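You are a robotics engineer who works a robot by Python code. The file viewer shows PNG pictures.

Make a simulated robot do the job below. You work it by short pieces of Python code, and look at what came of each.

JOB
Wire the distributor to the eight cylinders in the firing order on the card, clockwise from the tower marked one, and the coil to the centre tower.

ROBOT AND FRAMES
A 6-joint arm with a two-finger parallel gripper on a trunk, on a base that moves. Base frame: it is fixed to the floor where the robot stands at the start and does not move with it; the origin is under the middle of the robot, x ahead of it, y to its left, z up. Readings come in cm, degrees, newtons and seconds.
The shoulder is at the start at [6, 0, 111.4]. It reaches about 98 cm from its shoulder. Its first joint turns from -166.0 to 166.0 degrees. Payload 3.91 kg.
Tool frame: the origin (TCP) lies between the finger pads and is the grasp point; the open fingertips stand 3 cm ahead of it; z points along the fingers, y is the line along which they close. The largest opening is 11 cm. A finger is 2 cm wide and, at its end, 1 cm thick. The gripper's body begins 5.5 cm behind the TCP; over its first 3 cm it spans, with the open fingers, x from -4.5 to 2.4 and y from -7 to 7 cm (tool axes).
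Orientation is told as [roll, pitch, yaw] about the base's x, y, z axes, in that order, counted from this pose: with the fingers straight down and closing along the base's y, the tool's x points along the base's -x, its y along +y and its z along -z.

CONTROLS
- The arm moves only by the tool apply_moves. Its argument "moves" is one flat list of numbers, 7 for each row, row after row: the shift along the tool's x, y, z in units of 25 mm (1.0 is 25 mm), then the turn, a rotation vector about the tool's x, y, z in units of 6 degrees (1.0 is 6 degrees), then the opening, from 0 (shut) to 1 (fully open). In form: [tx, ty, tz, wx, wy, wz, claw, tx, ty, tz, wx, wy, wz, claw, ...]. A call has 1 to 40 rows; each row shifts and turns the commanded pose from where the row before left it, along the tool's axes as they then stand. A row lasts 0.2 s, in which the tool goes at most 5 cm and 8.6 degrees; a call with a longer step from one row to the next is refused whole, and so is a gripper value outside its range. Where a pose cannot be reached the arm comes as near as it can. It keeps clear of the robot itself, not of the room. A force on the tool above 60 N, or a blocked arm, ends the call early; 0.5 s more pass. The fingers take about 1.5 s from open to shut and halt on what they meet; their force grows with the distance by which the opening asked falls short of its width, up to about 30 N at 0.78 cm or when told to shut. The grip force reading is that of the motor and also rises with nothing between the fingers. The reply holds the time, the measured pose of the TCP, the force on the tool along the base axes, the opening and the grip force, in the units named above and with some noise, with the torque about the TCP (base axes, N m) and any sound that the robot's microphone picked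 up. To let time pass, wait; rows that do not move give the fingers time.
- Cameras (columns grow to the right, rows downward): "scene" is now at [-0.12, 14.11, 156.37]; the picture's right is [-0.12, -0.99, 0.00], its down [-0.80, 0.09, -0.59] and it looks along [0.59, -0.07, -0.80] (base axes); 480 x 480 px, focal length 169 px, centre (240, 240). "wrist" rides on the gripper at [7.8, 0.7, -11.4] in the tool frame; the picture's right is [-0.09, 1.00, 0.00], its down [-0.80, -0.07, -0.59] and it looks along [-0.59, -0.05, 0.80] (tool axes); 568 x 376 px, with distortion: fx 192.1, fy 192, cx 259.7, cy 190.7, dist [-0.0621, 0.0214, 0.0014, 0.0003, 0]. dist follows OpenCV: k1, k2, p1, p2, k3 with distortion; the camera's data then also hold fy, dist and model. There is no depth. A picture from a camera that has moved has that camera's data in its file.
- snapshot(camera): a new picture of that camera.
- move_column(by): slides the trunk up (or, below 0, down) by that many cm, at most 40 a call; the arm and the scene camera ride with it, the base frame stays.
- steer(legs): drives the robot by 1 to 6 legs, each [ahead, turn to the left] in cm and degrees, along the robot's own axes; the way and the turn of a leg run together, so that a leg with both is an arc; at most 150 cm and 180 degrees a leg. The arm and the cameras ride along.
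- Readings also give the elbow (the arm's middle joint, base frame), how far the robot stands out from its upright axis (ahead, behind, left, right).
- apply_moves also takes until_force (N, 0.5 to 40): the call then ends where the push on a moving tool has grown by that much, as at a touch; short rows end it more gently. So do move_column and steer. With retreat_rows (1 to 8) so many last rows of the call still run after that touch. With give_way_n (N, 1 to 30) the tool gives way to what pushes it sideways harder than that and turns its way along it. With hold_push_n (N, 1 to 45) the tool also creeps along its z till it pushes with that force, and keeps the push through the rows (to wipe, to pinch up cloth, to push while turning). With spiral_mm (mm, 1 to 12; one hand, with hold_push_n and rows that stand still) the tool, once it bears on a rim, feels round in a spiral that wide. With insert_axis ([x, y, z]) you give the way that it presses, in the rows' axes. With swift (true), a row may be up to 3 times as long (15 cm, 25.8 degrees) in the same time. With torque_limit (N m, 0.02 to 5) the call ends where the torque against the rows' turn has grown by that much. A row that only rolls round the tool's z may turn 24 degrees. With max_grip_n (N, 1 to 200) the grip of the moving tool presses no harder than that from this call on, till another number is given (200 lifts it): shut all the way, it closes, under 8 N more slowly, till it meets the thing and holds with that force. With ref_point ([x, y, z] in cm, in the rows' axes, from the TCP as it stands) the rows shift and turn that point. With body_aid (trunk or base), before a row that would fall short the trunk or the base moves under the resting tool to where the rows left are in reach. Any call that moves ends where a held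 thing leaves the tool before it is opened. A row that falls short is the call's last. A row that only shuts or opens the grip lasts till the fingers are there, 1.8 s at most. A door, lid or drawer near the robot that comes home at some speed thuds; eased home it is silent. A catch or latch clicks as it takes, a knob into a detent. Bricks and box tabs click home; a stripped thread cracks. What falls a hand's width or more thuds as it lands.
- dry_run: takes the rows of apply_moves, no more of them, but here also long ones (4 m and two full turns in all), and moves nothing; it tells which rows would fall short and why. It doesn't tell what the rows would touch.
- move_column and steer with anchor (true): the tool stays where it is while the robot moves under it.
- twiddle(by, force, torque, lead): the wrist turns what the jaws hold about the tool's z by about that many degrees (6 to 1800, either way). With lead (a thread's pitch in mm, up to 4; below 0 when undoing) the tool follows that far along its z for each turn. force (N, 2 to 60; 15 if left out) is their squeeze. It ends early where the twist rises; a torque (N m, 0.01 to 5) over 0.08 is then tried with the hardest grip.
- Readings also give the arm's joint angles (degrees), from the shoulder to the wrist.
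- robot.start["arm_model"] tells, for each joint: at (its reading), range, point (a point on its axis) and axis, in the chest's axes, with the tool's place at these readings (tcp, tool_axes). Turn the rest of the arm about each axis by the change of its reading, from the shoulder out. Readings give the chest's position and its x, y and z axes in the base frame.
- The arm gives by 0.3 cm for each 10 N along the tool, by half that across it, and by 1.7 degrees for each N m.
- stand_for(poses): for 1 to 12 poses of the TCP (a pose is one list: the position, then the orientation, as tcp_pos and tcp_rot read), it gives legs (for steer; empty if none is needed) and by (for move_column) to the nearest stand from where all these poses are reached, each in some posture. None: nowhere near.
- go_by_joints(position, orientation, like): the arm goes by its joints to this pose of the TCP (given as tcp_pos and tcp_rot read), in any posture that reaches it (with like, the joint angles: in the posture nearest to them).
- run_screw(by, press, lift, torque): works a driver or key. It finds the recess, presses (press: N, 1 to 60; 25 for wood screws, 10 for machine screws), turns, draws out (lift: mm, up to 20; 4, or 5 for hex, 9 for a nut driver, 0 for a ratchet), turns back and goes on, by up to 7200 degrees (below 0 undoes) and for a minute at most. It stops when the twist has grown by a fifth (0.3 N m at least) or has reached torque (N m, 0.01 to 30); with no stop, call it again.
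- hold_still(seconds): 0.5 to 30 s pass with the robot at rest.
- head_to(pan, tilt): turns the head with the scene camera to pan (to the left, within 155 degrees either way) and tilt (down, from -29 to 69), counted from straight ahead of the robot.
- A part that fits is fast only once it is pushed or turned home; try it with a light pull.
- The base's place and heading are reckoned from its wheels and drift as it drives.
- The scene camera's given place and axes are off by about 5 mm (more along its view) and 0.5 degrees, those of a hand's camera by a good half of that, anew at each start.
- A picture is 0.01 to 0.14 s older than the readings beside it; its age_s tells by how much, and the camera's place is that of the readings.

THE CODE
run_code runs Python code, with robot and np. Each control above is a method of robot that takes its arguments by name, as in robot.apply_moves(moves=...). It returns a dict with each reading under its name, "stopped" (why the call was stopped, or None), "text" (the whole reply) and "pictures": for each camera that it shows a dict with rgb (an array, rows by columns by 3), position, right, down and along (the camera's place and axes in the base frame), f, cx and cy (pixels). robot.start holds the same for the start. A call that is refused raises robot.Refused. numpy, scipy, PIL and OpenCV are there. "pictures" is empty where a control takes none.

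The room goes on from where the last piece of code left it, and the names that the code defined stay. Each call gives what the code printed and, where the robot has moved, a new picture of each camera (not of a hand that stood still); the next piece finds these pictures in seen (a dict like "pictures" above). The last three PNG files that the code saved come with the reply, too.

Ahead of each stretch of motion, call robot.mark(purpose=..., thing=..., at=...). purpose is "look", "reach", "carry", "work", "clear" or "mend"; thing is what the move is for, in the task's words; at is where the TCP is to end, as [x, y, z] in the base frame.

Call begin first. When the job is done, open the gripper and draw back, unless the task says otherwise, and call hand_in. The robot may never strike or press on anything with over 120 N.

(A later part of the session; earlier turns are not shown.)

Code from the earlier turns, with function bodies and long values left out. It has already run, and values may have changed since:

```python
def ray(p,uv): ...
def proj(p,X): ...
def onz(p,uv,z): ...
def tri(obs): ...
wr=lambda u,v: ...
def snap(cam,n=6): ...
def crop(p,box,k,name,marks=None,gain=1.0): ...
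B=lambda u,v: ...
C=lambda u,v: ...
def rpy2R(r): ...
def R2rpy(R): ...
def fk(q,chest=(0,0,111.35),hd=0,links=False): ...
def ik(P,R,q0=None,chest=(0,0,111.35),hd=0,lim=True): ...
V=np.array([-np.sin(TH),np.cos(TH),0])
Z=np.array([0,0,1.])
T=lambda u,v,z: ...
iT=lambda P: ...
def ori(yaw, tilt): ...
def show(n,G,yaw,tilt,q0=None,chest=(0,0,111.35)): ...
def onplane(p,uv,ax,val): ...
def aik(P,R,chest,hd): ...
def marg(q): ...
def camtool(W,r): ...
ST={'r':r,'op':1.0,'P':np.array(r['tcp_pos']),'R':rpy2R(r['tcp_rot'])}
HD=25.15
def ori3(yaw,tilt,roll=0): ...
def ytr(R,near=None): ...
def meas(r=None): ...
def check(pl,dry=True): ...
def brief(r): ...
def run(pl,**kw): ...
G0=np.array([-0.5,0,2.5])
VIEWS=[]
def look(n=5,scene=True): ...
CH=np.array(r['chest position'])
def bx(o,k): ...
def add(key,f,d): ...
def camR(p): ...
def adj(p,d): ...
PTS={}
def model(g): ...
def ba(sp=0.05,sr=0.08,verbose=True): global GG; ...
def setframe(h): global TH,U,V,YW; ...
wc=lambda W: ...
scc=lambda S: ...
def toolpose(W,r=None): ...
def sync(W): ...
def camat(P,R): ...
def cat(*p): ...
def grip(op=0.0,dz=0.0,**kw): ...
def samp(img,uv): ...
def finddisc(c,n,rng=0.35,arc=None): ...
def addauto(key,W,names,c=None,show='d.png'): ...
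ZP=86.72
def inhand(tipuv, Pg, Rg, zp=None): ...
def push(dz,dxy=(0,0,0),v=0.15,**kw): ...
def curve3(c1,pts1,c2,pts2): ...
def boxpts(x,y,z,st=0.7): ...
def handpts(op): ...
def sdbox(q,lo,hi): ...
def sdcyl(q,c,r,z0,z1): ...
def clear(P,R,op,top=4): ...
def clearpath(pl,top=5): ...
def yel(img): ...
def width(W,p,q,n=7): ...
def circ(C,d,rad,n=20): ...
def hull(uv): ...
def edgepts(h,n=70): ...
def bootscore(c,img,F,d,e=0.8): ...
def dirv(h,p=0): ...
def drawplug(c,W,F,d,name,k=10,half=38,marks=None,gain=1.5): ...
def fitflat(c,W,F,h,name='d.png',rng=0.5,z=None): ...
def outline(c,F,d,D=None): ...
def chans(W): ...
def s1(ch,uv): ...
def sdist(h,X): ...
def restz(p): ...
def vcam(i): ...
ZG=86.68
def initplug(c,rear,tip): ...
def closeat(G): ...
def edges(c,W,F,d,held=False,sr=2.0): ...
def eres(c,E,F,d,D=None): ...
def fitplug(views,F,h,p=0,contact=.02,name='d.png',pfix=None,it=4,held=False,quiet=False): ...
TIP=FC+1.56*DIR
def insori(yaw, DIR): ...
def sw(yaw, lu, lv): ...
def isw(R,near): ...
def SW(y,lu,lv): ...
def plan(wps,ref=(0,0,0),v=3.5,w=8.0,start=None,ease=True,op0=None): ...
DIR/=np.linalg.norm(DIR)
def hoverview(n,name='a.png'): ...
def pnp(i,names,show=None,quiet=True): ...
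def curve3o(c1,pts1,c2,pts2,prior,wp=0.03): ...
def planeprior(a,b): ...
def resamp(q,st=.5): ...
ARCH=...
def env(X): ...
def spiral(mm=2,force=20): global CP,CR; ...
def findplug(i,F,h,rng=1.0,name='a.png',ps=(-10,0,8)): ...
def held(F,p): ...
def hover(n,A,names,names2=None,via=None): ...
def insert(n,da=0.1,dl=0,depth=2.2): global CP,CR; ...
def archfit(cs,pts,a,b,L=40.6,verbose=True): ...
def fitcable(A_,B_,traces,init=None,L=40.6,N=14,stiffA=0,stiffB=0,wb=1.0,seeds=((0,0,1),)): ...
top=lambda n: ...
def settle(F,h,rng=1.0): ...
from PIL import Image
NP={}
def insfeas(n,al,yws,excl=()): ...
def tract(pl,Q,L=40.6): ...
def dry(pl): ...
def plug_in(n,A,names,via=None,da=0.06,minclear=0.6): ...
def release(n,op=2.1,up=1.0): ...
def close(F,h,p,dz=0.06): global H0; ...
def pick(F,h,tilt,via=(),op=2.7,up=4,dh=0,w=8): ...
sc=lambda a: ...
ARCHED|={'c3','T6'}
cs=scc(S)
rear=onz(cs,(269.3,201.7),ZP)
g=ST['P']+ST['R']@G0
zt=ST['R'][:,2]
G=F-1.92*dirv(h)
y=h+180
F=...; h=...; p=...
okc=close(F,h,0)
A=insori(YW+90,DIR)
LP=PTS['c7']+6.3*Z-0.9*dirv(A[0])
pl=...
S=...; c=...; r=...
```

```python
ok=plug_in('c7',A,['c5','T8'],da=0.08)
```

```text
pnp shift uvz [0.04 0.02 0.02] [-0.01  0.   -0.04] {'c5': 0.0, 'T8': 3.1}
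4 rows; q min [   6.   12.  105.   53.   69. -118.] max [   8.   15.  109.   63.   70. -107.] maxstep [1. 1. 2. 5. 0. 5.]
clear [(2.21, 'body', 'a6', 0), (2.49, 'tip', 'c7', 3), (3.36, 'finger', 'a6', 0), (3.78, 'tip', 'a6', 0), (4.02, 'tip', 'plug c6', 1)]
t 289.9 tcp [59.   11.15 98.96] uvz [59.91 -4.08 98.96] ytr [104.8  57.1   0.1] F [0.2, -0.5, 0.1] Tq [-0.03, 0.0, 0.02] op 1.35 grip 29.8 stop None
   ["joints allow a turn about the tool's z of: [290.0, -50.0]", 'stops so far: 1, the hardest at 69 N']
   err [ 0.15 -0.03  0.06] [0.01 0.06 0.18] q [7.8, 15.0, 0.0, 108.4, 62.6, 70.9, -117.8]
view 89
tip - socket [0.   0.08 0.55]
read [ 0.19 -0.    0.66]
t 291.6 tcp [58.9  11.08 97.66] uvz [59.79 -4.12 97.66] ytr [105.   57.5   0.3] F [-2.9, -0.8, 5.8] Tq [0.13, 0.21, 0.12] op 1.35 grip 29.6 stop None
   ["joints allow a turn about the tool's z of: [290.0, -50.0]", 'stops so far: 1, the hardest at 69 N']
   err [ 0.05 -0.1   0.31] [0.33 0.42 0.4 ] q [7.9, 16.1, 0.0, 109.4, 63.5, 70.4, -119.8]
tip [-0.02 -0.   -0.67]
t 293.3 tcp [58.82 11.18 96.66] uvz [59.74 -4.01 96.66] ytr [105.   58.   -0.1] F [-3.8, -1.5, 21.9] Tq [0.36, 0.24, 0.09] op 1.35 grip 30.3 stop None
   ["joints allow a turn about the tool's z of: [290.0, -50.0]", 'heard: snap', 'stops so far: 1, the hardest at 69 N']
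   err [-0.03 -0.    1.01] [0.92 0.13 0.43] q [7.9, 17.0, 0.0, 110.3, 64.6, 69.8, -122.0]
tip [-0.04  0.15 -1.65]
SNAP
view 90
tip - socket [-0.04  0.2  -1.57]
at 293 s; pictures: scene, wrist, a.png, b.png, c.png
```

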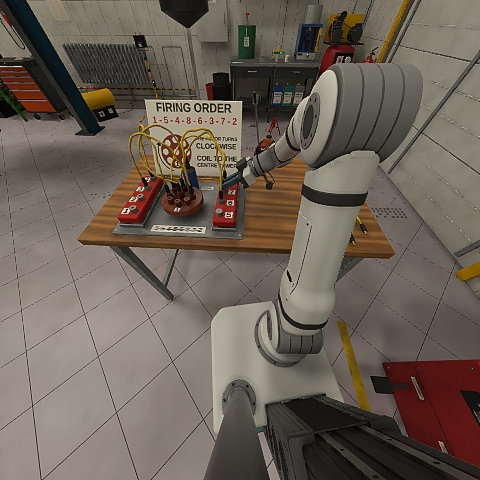

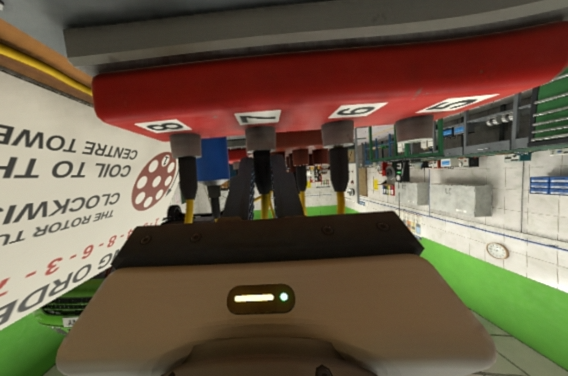

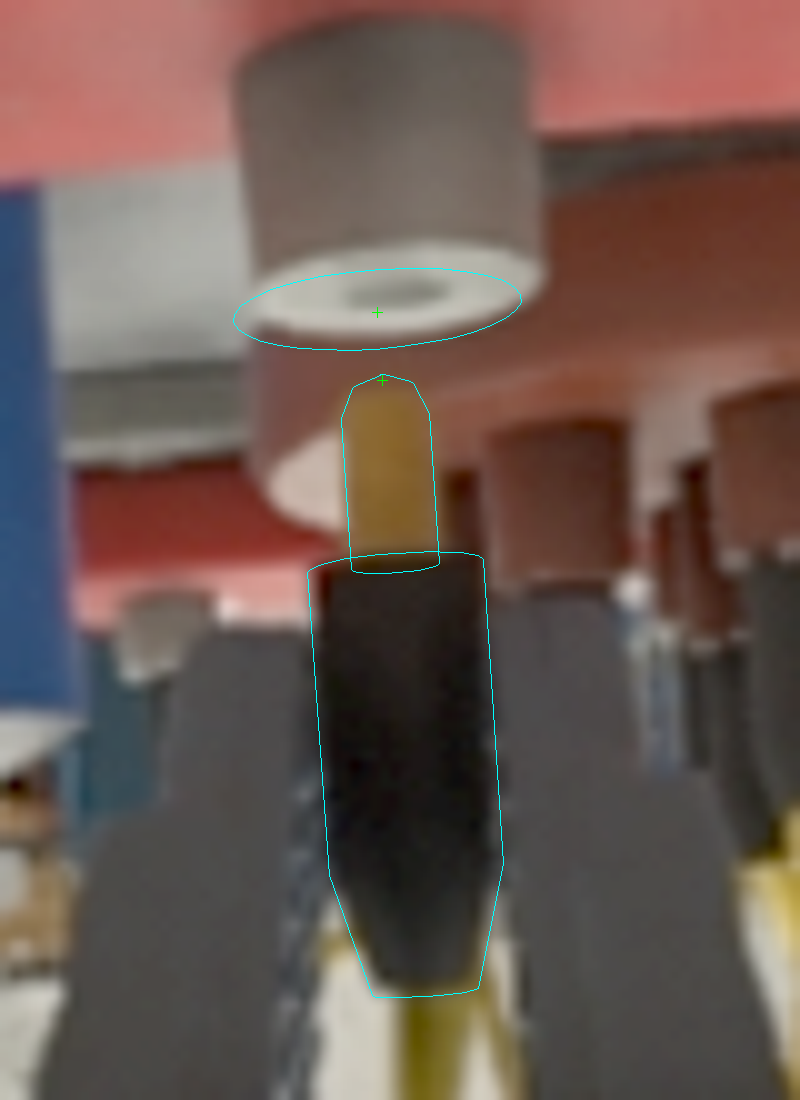

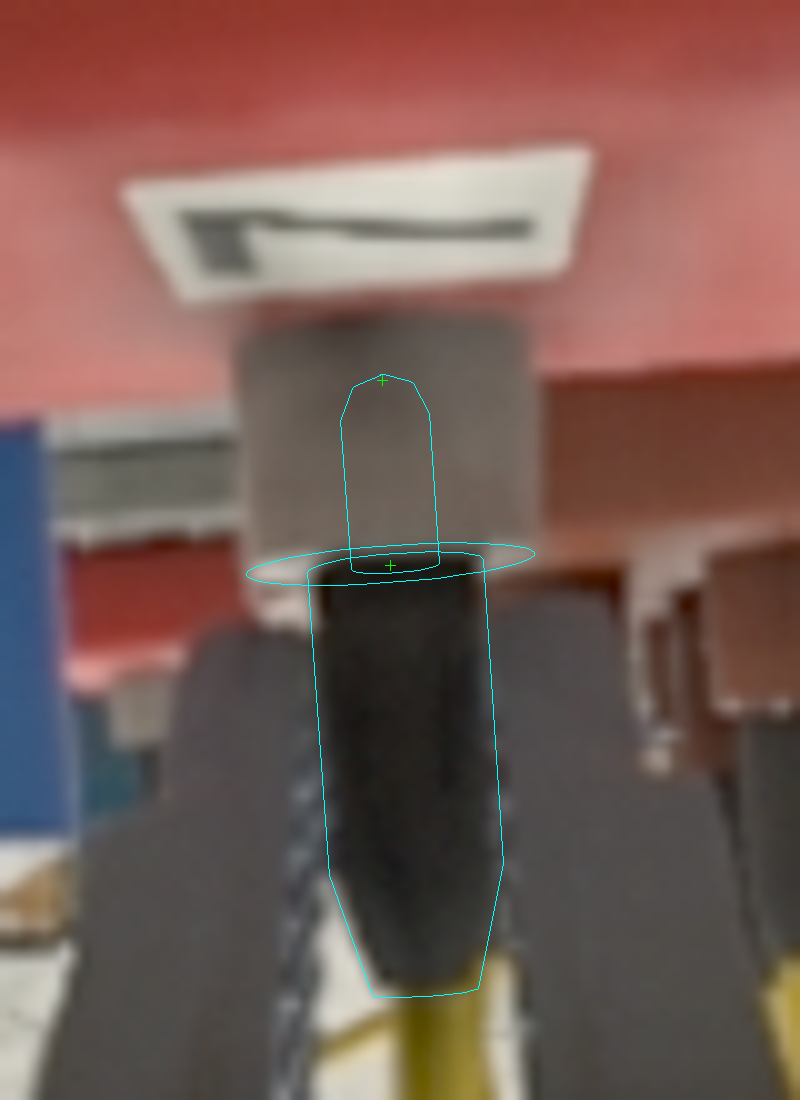

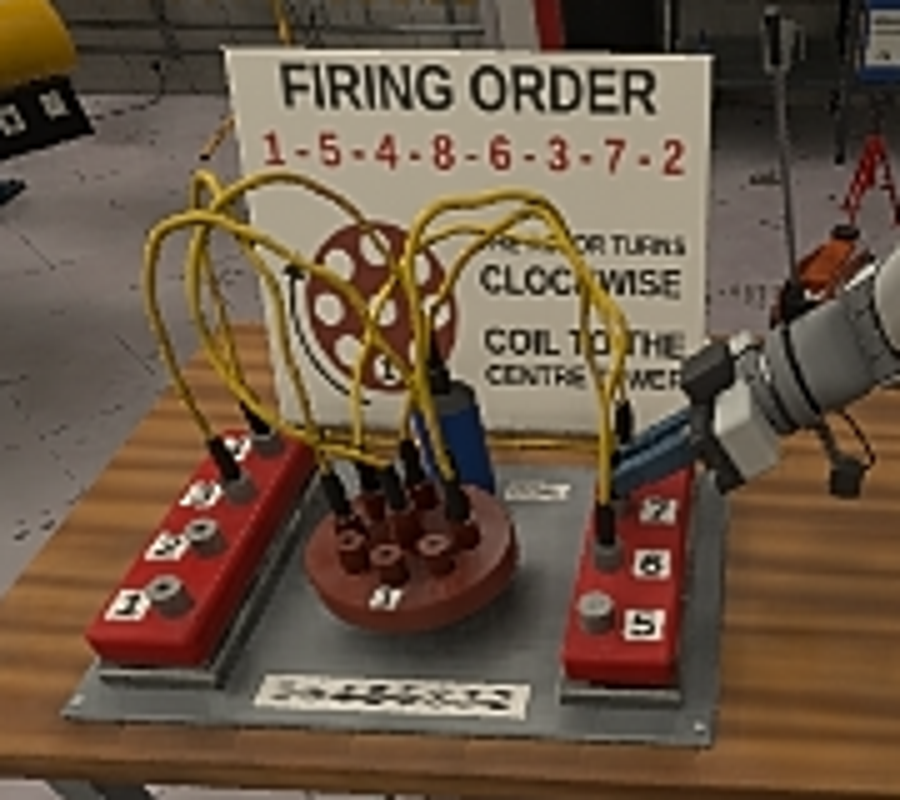

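```python
W=snap('wrist',10);crop(W,(160,110,370,205),6,'a.png',gain=2.0)
release('c7',op=2.4)
g=ST['P']+ST['R']@G0;zt=ST['R'][:,2];G6=PTS['c6']+2.35*Z+0.1*V;a=(A[0],55)
pl=plan([(g-3.2*zt,a,2.4),((g+G6)/2-4.2*zt,a,2.4),(G6-3.0*zt,a,2.4),(G6,a,2.4)],ref=G0,v=2.2,w=6)
check(pl,False);clearpath(pl,6)
robot.mark(purpose='mend',thing='plug in cylinder 6, lifted 2 mm by the tug',at=pl['ps'][-1][0].tolist())
r=run(pl);W,S=look(5,scene=False);sync(W)
c=camat(ST['P'],ST['R']);crop(W,(212,105,312,205),10,'b.png',gain=2.0,marks=proj(c,[PTS['c6'],ST['P']+ST['R']@G0]));print(iT(ST['P']+ST['R']@G0-G6))
```

```text
t 294.3 tcp [58.93 11.23 96.8 ] uvz [59.86 -3.99 96.8 ] ytr [104.6  57.    0. ] F [-0.7, -0.4, 0.1] Tq [0.01, 0.01, -0.04] op 2.36 grip 0.1 stop None
   ["joints allow a turn about the tool's z of: [290.0, -50.0]", 'stops so far: 1, the hardest at 69 N']
   err [0.08 0.05 0.15] [-0.07 -0.02 -0.  ] q [7.6, 16.3, 0.0, 110.3, 63.8, 68.9, -120.7]
8 rows; q min [   7.    6.  108.   59.   67. -121.] max [  11.   16.  120.   63.   72. -118.] maxstep [2. 3. 3. 3. 2. 2.]
clear [(0.21, 'tip', 'plug c7', 0), (0.39, 'tip', 'plug c6', 6), (0.86, 'tip', 'a6', 6), (0.9, 'tip', 'c6', 7), (0.99, 'tip', 'c7', 0), (1.03, 'tip', 'lead c7', 0)]
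t 296.3 tcp [52.59  9.61 97.26] uvz [53.31 -3.96 97.26] ytr [104.6  55.2  -0.2] F [-1.5, 0.8, -0.8] Tq [0.01, -0.01, -0.03] op 2.36 grip 0.0 stop None
   ["joints allow a turn about the tool's z of: [290.0, -50.0]", 'stops so far: 1, the hardest at 69 N']
   err [-0.07  0.03 -0.11] [ 0.24 -0.12 -0.05] q [6.7, 7.4, 0.0, 120.7, 63.1, 66.6, -121.3]
view 91
[ 0.02  0.03 -0.04]
at 296 s; pictures: scene, wrist, a.png, b.png
```

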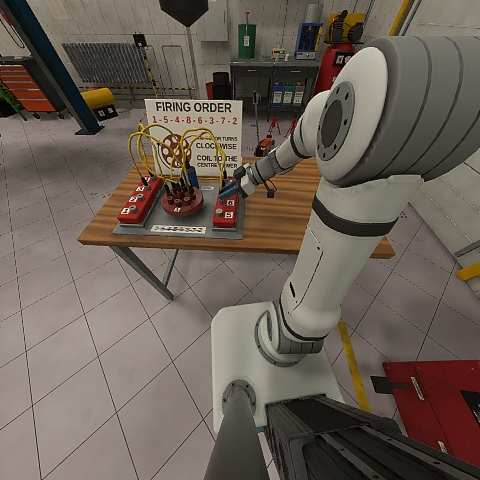

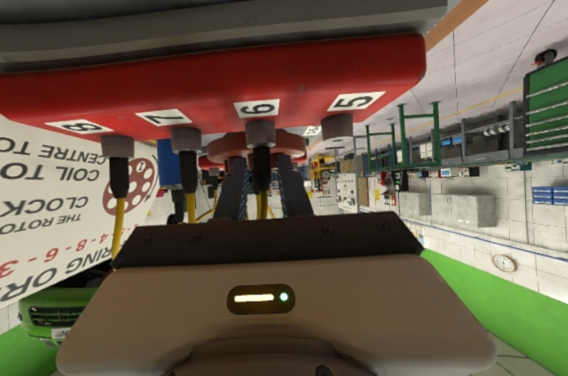

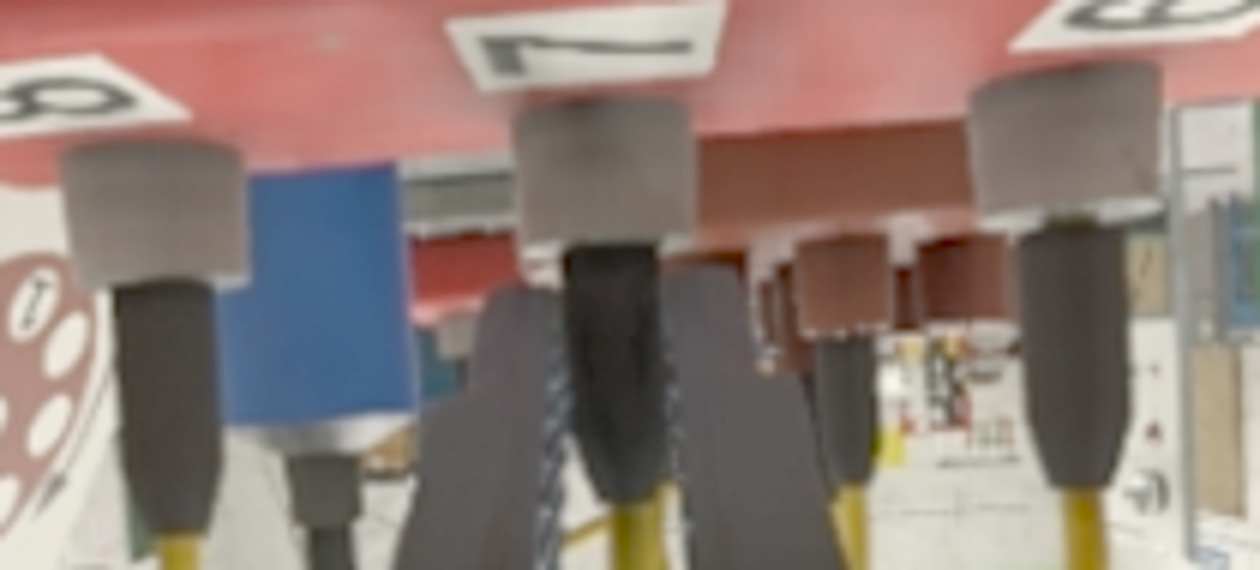

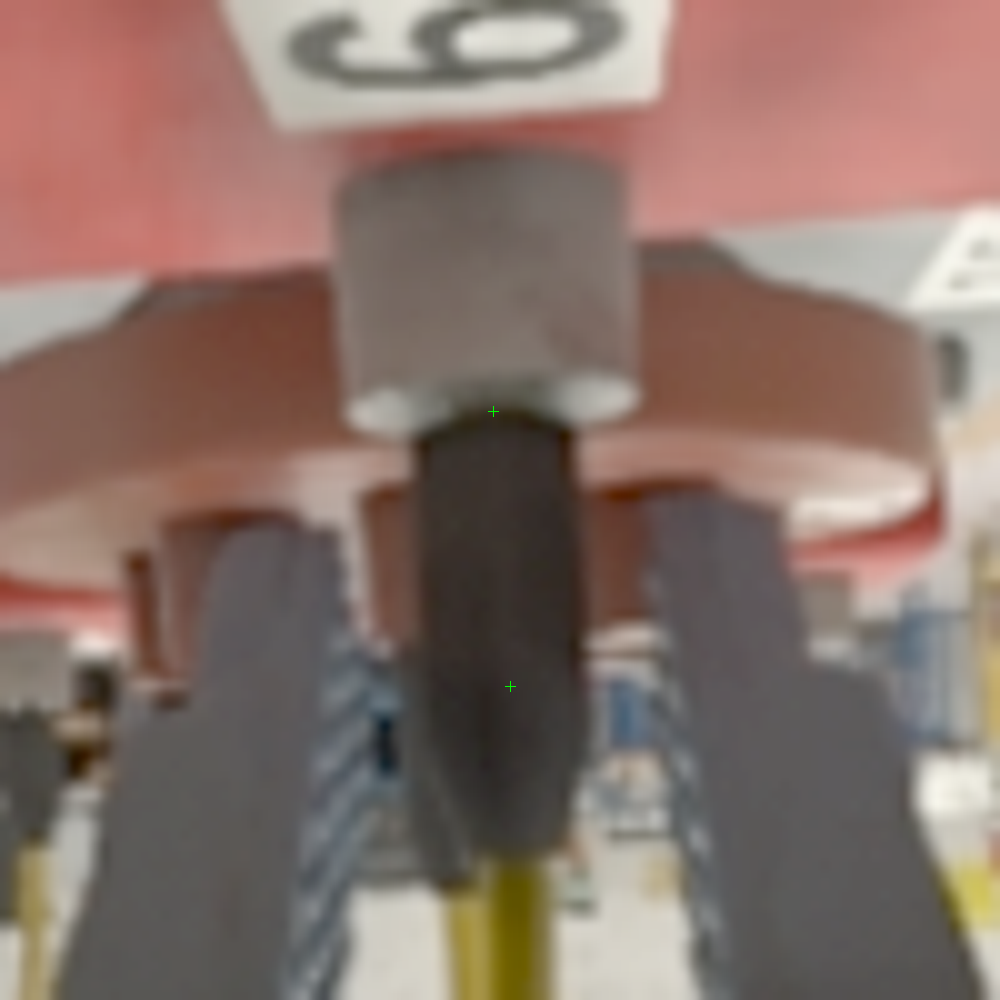

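```python
r=grip(0.0);z0=r['tcp_pos'][2];P0=ST['P'].copy();R=ST['R']
if 1.2<r['opening']<1.5:
    rows=np.array([np.r_[R.T@np.array([0,0,-0.24])/2.5,0,0,0,0]]*5)
    r=run(dict(rows=rows,ps=[(P0-1.2*Z,R)]*5,yaw=ST['yaw']),until_force=22);print('sank',z0-r['tcp_pos'][2])
W,S=look(5,scene=False)
crop(W,(212,105,312,205),10,'a.png',gain=2.0)
```

```text
t 297.1 tcp [52.62  9.63 97.25] uvz [53.35 -3.94 97.25] ytr [104.6  55.2  -0.2] F [-0.4, -0.7, -1.2] Tq [0.0, -0.02, 0.02] op 1.39 grip 30.1 stop None
   ['mean force: [-0.14, 0.03, 0.65]', "joints allow a turn about the tool's z of: [290.0, -50.0]", 'stops so far: 1, the hardest at 69 N']
   err [-0.05  0.01 -0.07] [ 0.   -0.04 -0.05] q [6.7, 7.4, 0.0, 120.7, 63.1, 66.6, -121.3]
t 299.0 tcp [52.68  9.46 96.97] uvz [53.36 -4.12 96.97] ytr [104.8  55.8  -0.1] F [-2.8, -1.1, 2.1] Tq [-0.02, 0.07, 0.02] op 1.38 grip 30.3 stop stopped in row 5: the force on the tool changed by as much as was asked; the commanded pose now lies on the row's line, as far along as the tool got
   ["joints allow a turn about the tool's z of: [290.0, -50.0]", 'stops so far: 1, the hardest at 69 N', "stopped in row 5: the force on the tool changed by as much as was asked; the commanded pose now lies on the row's line, as far along as the tool got"]
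   err [0. 0. 0.] [0. 0. 0.] q [6.9, 7.9, 0.0, 120.8, 63.7, 67.1, -122.4]
sank 0.28000000000000114
view 92
at 299 s; pictures: scene, wrist, a.png
```

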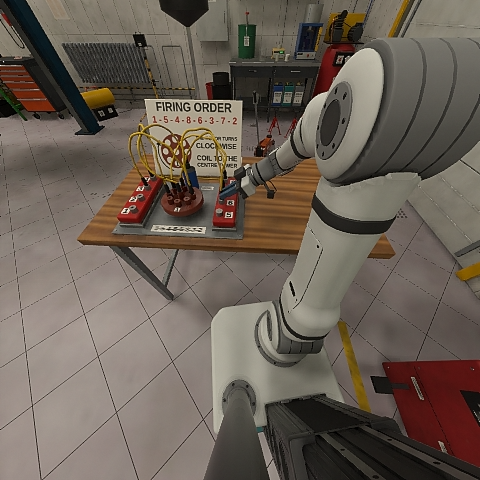

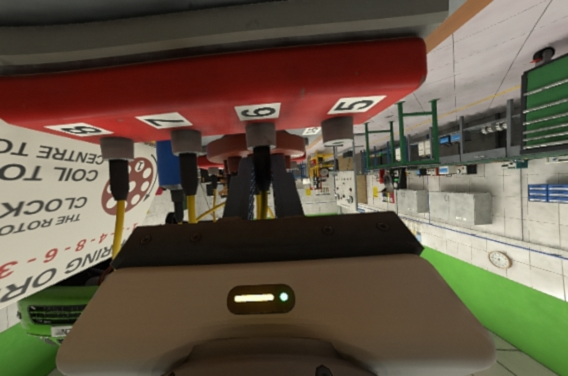

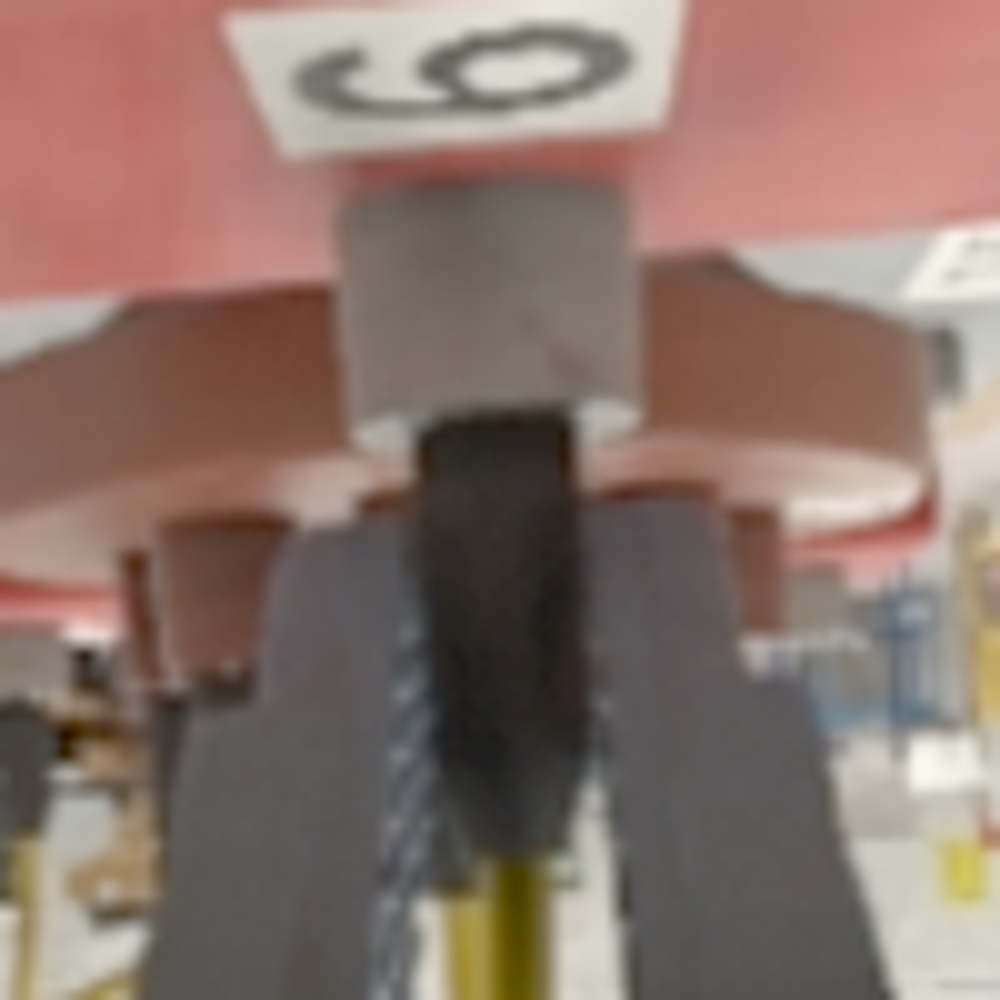

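```python
robot.mark(purpose='clear',thing='plug in cylinder 6',at=(ST['P']-4*ST['R'][:,2]).tolist())
r=grip(2.3);ST['P'],ST['R']=meas(r)
g=ST['P']+ST['R']@G0
F7,h7=NP['L7']
via=[(g-4.5*ST['R'][:,2],(A[0],52),2.3),(T(52,-19,101),(80,24),2.6),(T(46,-42,96),(28,-24),2.8)]
pl=pick(F7,h7,40,via=via,op=2.8)
if dry(pl):
    robot.mark(purpose='reach',thing='near plug of the next lead',at=pl['ps'][-1][0].tolist())
    r=run(pl)
    if not r['stopped']:
        F,h,p=settle(F7,h7)
        S=snap('scene',8);VIEWS[-1]['S']=S
        crop(S,(110,100,260,230),7,'b.png')
```

```text
t 299.5 tcp [52.76  9.5  96.89] uvz [53.45 -4.11 96.89] ytr [104.6  55.2   0. ] F [-0.5, -0.5, 0.6] Tq [0.0, -0.02, 0.02] op 2.29 grip 0.0 stop None
   ['mean force: [-1.26, -0.09, 1.1]', "joints allow a turn about the tool's z of: [290.0, -50.0]", 'stops so far: 1, the hardest at 69 N']
   err [ 0.08  0.04 -0.08] [-0.61 -0.04 -0.24] q [6.7, 7.8, 0.0, 120.7, 63.3, 66.4, -121.6]
20 rows; q min [   9.   -8.  102.  -18.   66. -120.] max [ 41.  24. 119.  60.  92. -22.] maxstep [4. 5. 2. 8. 3. 8.]
clear [(0.33, 'tip', 'table', 19), (0.69, 'tip', 'plug c6', 0), (1.1, 'tip', 'a6', 0), (2.01, 'tip', 'c6', 0), (2.48, 'finger', 'table', 19)]
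every row is in reach
t 303.9 tcp [ 55.72 -36.22  89.3 ] uvz [ 44.79 -49.1   89.3 ] ytr [ 13.6 -39.7  -0.2] F [0.0, -0.1, 0.4] Tq [-0.02, 0.01, 0.01] op 2.78 grip 0.0 stop None
   ["joints allow a turn about the tool's z of: [190.0, -150.0]", 'stops so far: 1, the hardest at 69 N']
   err [ 0.2  -0.02  0.1 ] [-0.08 -0.33 -0.05] q [40.3, 24.3, 0.0, 103.1, -18.1, 88.7, -22.4]
view 93
plug front [ 41.43 -49.    86.72] heading from u -179.9 pitch 0.1 above rest -0.00 rms 0.140 [104]
G0 [ 43.56 -49.08  87.11] wanted [ 43.35 -49.    86.72]
at 304 s; pictures: scene, wrist, a.png, b.png
```

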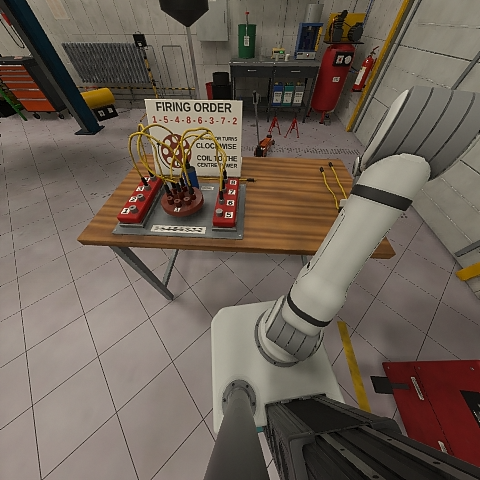

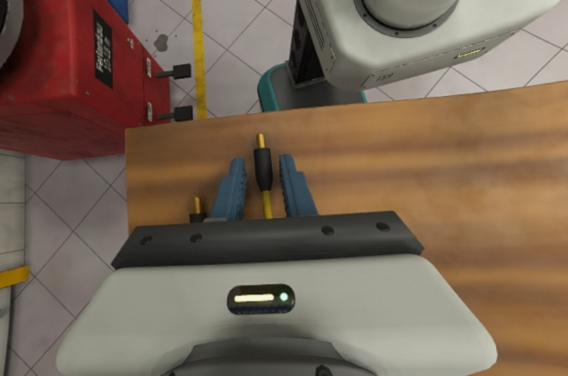

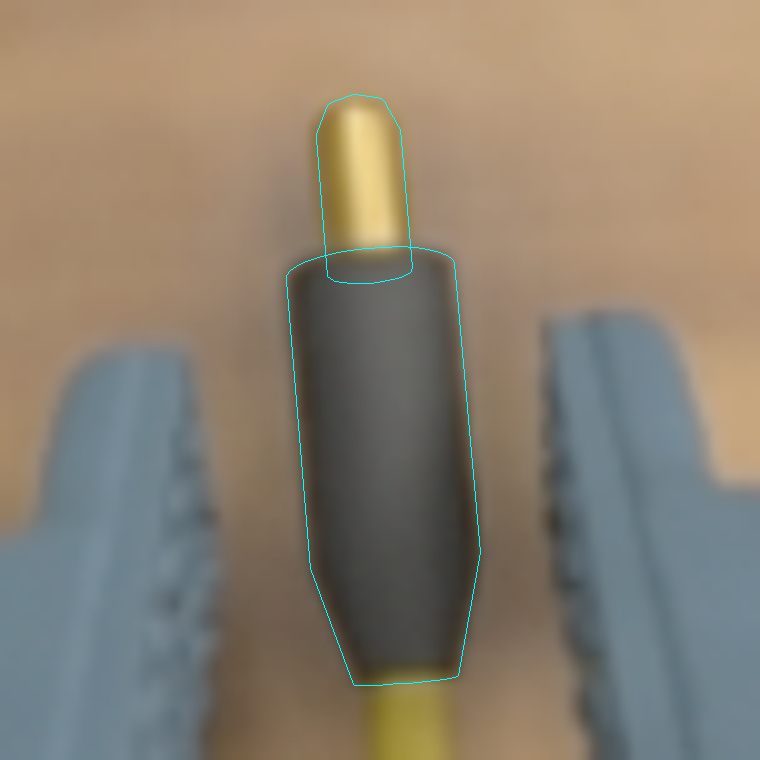

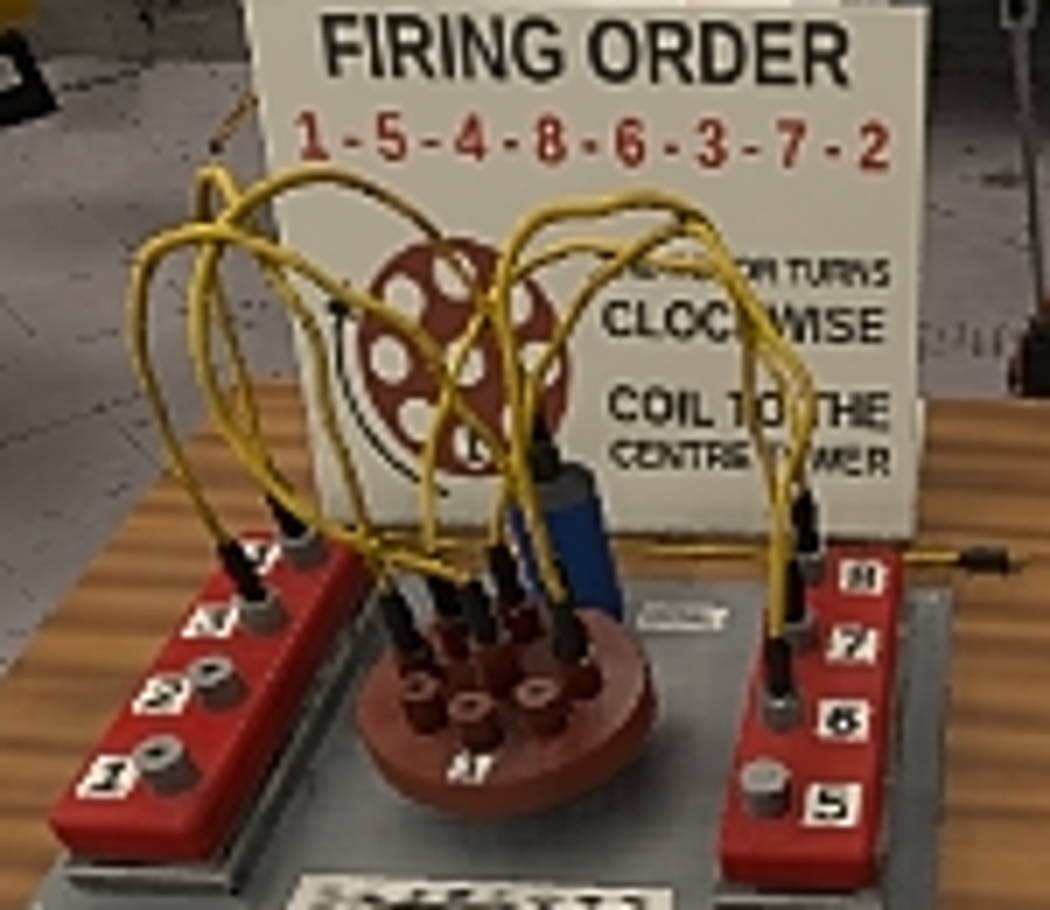

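```python
okc=close(F,h,0);print(okc)
cs=scc(VIEWS[93]['S'])
X7=fitcable(top('T7'),top('c7'),[(cs,sc([(548,590),(525,490),(508,380),(500,290),(520,225),(570,203),(650,197),(700,225),(742,290),(752,380),(765,450),(785,530)]),.7),(vcam(90)[0],np.array([(302,200),(304,214)]),2),(vcam(91)[0],np.array([(191,205),(193,222)]),2)],N=16,stiffA=1,stiffB=1,seeds=((0,0,1),(-.4,0,1)))
ARCH['a7']=resamp(iT(X7));ARCHED|={'c7','T7'}
A=insori(YW+4,DIR);R=ori3(*A);P=PTS['T8']-1.7*Z-R@TIP;print([x for x in clear(P,R,2.1,8) if x[2]!='T8'][:6],aik(P,R,CH,HD).round(0))
LP=PTS['T8']+5.8*Z-0.8*dirv(A[0])-0.2*V
pl=plan([(T(42.5,-47.5,92),(14,-39)),(T(38.5,-33,101),(14,-32)),(T(38,-13,102),(15,-12)),(T(42,3.5,101.3),(17,18)),(LP,(A[0],A[1]-9,0))],ref=G0,v=4.0,w=8)
check(pl,False);clearpath(pl,6);print(tract(pl,(85,-49))[-1])
if okc and dry(pl):
    robot.mark(purpose='carry',thing='plug to the eighth tower clockwise (cylinder 2)',at=(PTS['T8']+0.55*Z-ori3(*A)@TIP).tolist())
    r=run(pl);W,S=look();sync(W)
    c=camat(ST['P'],ST['R'])
    nm=['T1','T2','T8','c1','c2','c5']
    crop(W,(40,0,520,260),3,'b.png',marks=proj(c,[PTS[n] for n in nm]),gain=1.4)
    crop(S,(100,90,300,250),5,'c.png')
```

```text
t 304.6 tcp [ 55.35 -36.12  89.04] uvz [ 44.46 -48.91  89.04] ytr [ 13.6 -39.7  -0.2] F [0.3, -0.1, 1.5] Tq [0.01, 0.0, 0.01] op 1.32 grip 29.8 stop None
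   ["joints allow a turn about the tool's z of: [190.0, -150.0]", 'stops so far: 1, the hardest at 69 N']
   err [-0.13  0.08  0.06] [-0.07 -0.05  0.02] q [40.4, 24.2, 0.0, 103.7, -18.1, 88.2, -22.3]
view 94
held shift [0.08 0.01] FC [1.01 0.01 3.78] DIR [0.77 0.   0.64] alpha 50.3 face beyond finger corner 0.57 axis over low corner 0.60
True
cost 15.6 [[54.6, 9.1, 98.6], [54.5, 9.5, 101.1], [54.8, 9.7, 103.6], [55.4, 9.7, 106.1], [56.2, 9.7, 108.5], [57.2, 9.7, 110.8], [58.3, 9.1, 113.0], [59.6, 7.3, 114.3], [60.7, 5.1, 114.5], [61.6, 2.7, 113.9], [62.0, 0.8, 112.3], [61.8, -0.2, 110.0], [61.3, -0.5, 107.5], [60.8, -0.6, 105.1], [60.3, -1.0, 102.6], [59.9, -1.4, 100.1], [59.8, -1.8, 97.6]]
[(0.48, 'tip', 'T1'), (1.71, 'tip', 'plug T7'), (2.15, 'tip', 'plug TC'), (2.18, 'tip', 'TC'), (2.35, 'tip', 'T7'), (2.38, 'finger', 'T1')] [-47.   3. 122. -67.  43. 102.]
20 rows; q min [-46. -14. 103. -45.  47. -24.] max [ 40.  22. 117.   4. 101.  78.] maxstep [ 8.  5.  2. 10.  6.  9.]
clear [(2.03, 'tip', 'table', 0), (2.8, 'tip', 'a7', 19), (3.34, 'tip', 'plug T7', 19), (3.39, 'tip', 'plug TC', 19), (3.62, 'tip', 'ac', 19), (4.19, 'finger', 'table', 0)]
[ 55.73 -21.77 -82.24]
every row is in reach
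t 309.1 tcp [ 44.21  21.86 102.32] uvz [ 48.29  10.01 102.32] ytr [18.7 41.2  0.1] F [0.3, -0.4, -0.5] Tq [0.03, 0.07, -0.02] op 1.32 grip 29.8 stop None
   ["joints allow a turn about the tool's z of: [90.0, -250.0]", 'stops so far: 1, the hardest at 69 N']
   err [-0.35 -0.1  -0.  ] [0.03 0.14 0.07] q [-45.8, 0.3, 0.0, 114.0, -45.0, 47.4, 78.4]
view 95
at 310 s; pictures: scene, wrist, a.png, b.png, c.png
```

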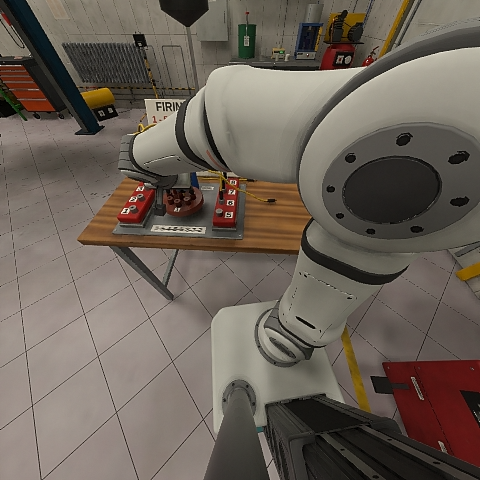

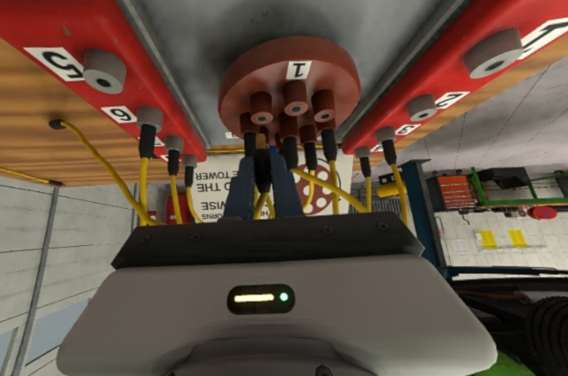

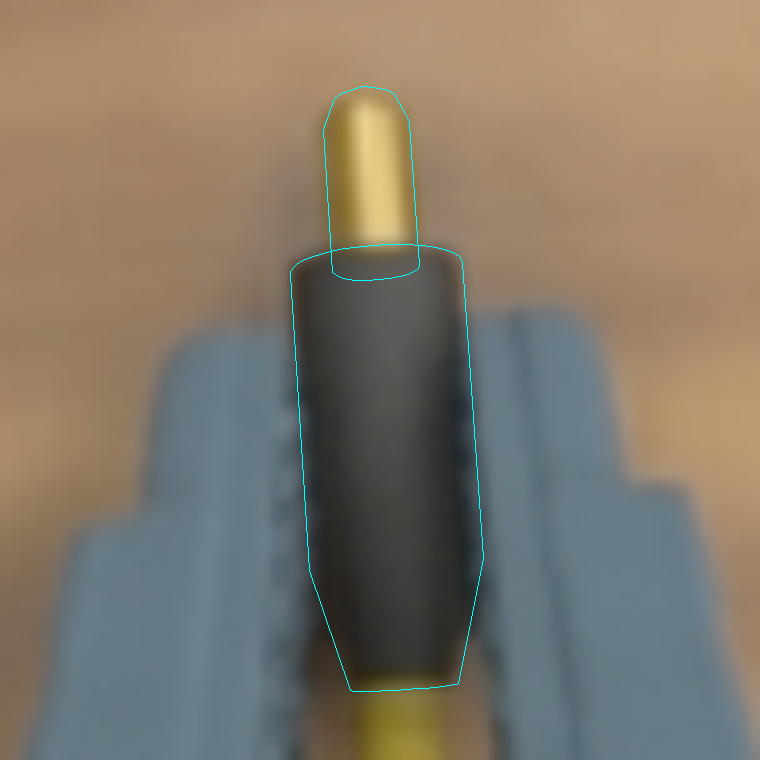

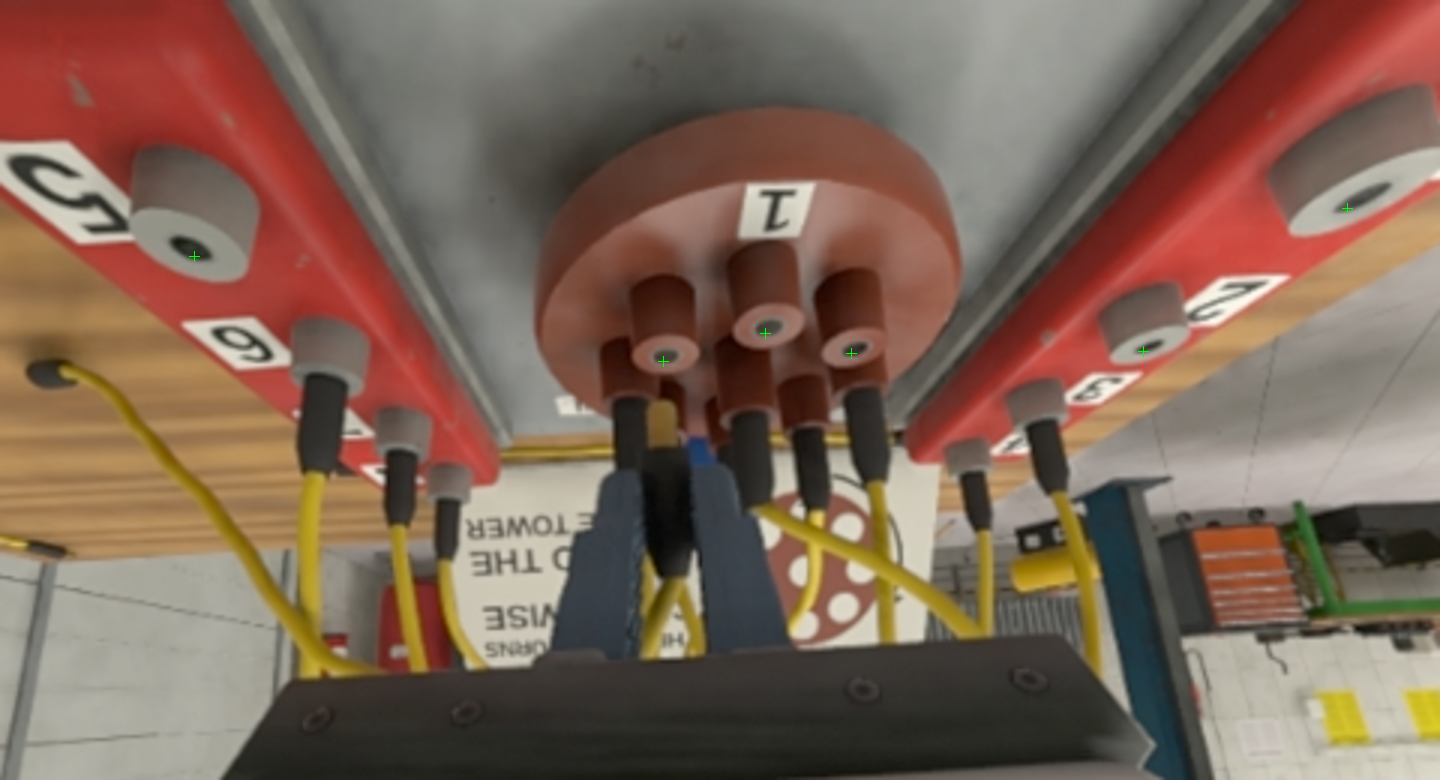

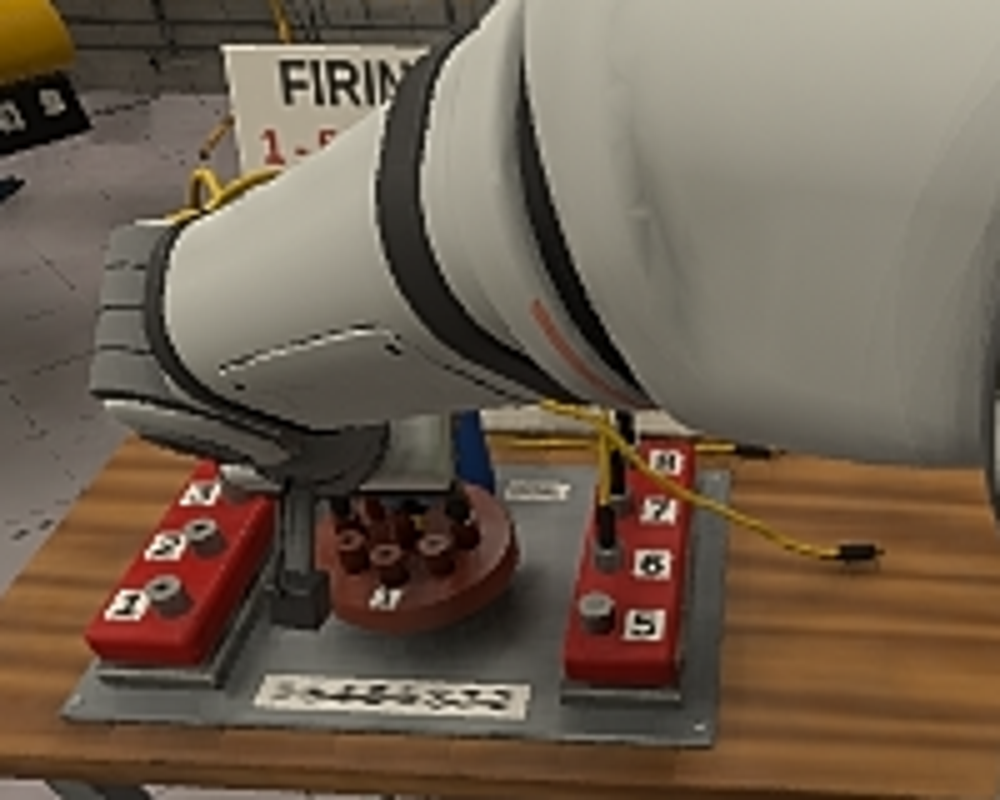

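```python
ok=plug_in('T8',A,['T1','T2','T8','c1','c2','c5'],da=0.15)
```

```text
pnp shift uvz [ 0.22 -0.06  0.04] [-0.01  0.03 -0.09] {'T1': 0.2, 'T2': 0.3, 'T8': 0.1, 'c1': 0.3, 'c2': 0.2, 'c5': 0.2}
4 rows; q min [-47.   1. 115. -64.  44.  81.] max [-46.   2. 119. -48.  46.  97.] maxstep [1. 1. 2. 7. 2. 7.]
clear [(1.69, 'tip', 'plug T7', 3), (1.93, 'tip', 'a7', 3), (2.15, 'tip', 'plug TC', 3), (2.53, 'tip', 'ac', 3), (2.68, 'tip', 'T8', 3)]
t 314.5 tcp [ 45.21  22.4  100.28] uvz [ 49.4   10.28 100.28] ytr [18.9 50.2  0.1] F [-0.6, 1.2, 0.4] Tq [0.06, -0.02, 0.0] op 1.32 grip 30.6 stop None
   ["joints allow a turn about the tool's z of: [70.0, -270.0]", 'stops so far: 1, the hardest at 69 N']
   err [0.03 0.03 0.  ] [0.08 0.16 0.25] q [-47.4, 2.0, 0.0, 119.7, -63.8, 43.6, 96.9]
view 96
tip - socket [0.15 0.01 0.55]
read [0.21 0.04 0.52]
t 316.6 tcp [44.99 22.39 98.91] uvz [49.18 10.33 98.91] ytr [19.  50.4  0.3] F [-2.0, 2.0, 4.3] Tq [0.15, 0.02, 0.06] op 1.32 grip 29.9 stop None
   ["joints allow a turn about the tool's z of: [70.0, -270.0]", 'stops so far: 1, the hardest at 69 N']
   err [-0.19  0.02  0.18] [0.33 0.03 0.39] q [-47.5, 2.7, 0.0, 121.3, -66.4, 42.5, 100.3]
tip [-0.03  0.12 -0.81]
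t 318.6 tcp [44.97 22.36 97.99] uvz [49.15 10.3  97.99] ytr [18.9 51.5  0.4] F [-2.2, 0.2, 26.4] Tq [0.12, -0.34, 0.06] op 1.33 grip 30.0 stop None
   ["joints allow a turn about the tool's z of: [70.0, -270.0]", 'heard: snap', 'stops so far: 1, the hardest at 69 N']
   err [-0.21 -0.01  0.96] [ 0.79 -0.97  0.34] q [-47.7, 3.5, 0.0, 122.4, -69.7, 42.1, 104.2]
tip [ 0.03  0.11 -1.69]
SNAP
view 97
tip - socket [ 0.06  0.07 -1.63]
at 319 s; pictures: scene, wrist, a.png, b.png, c.png
```

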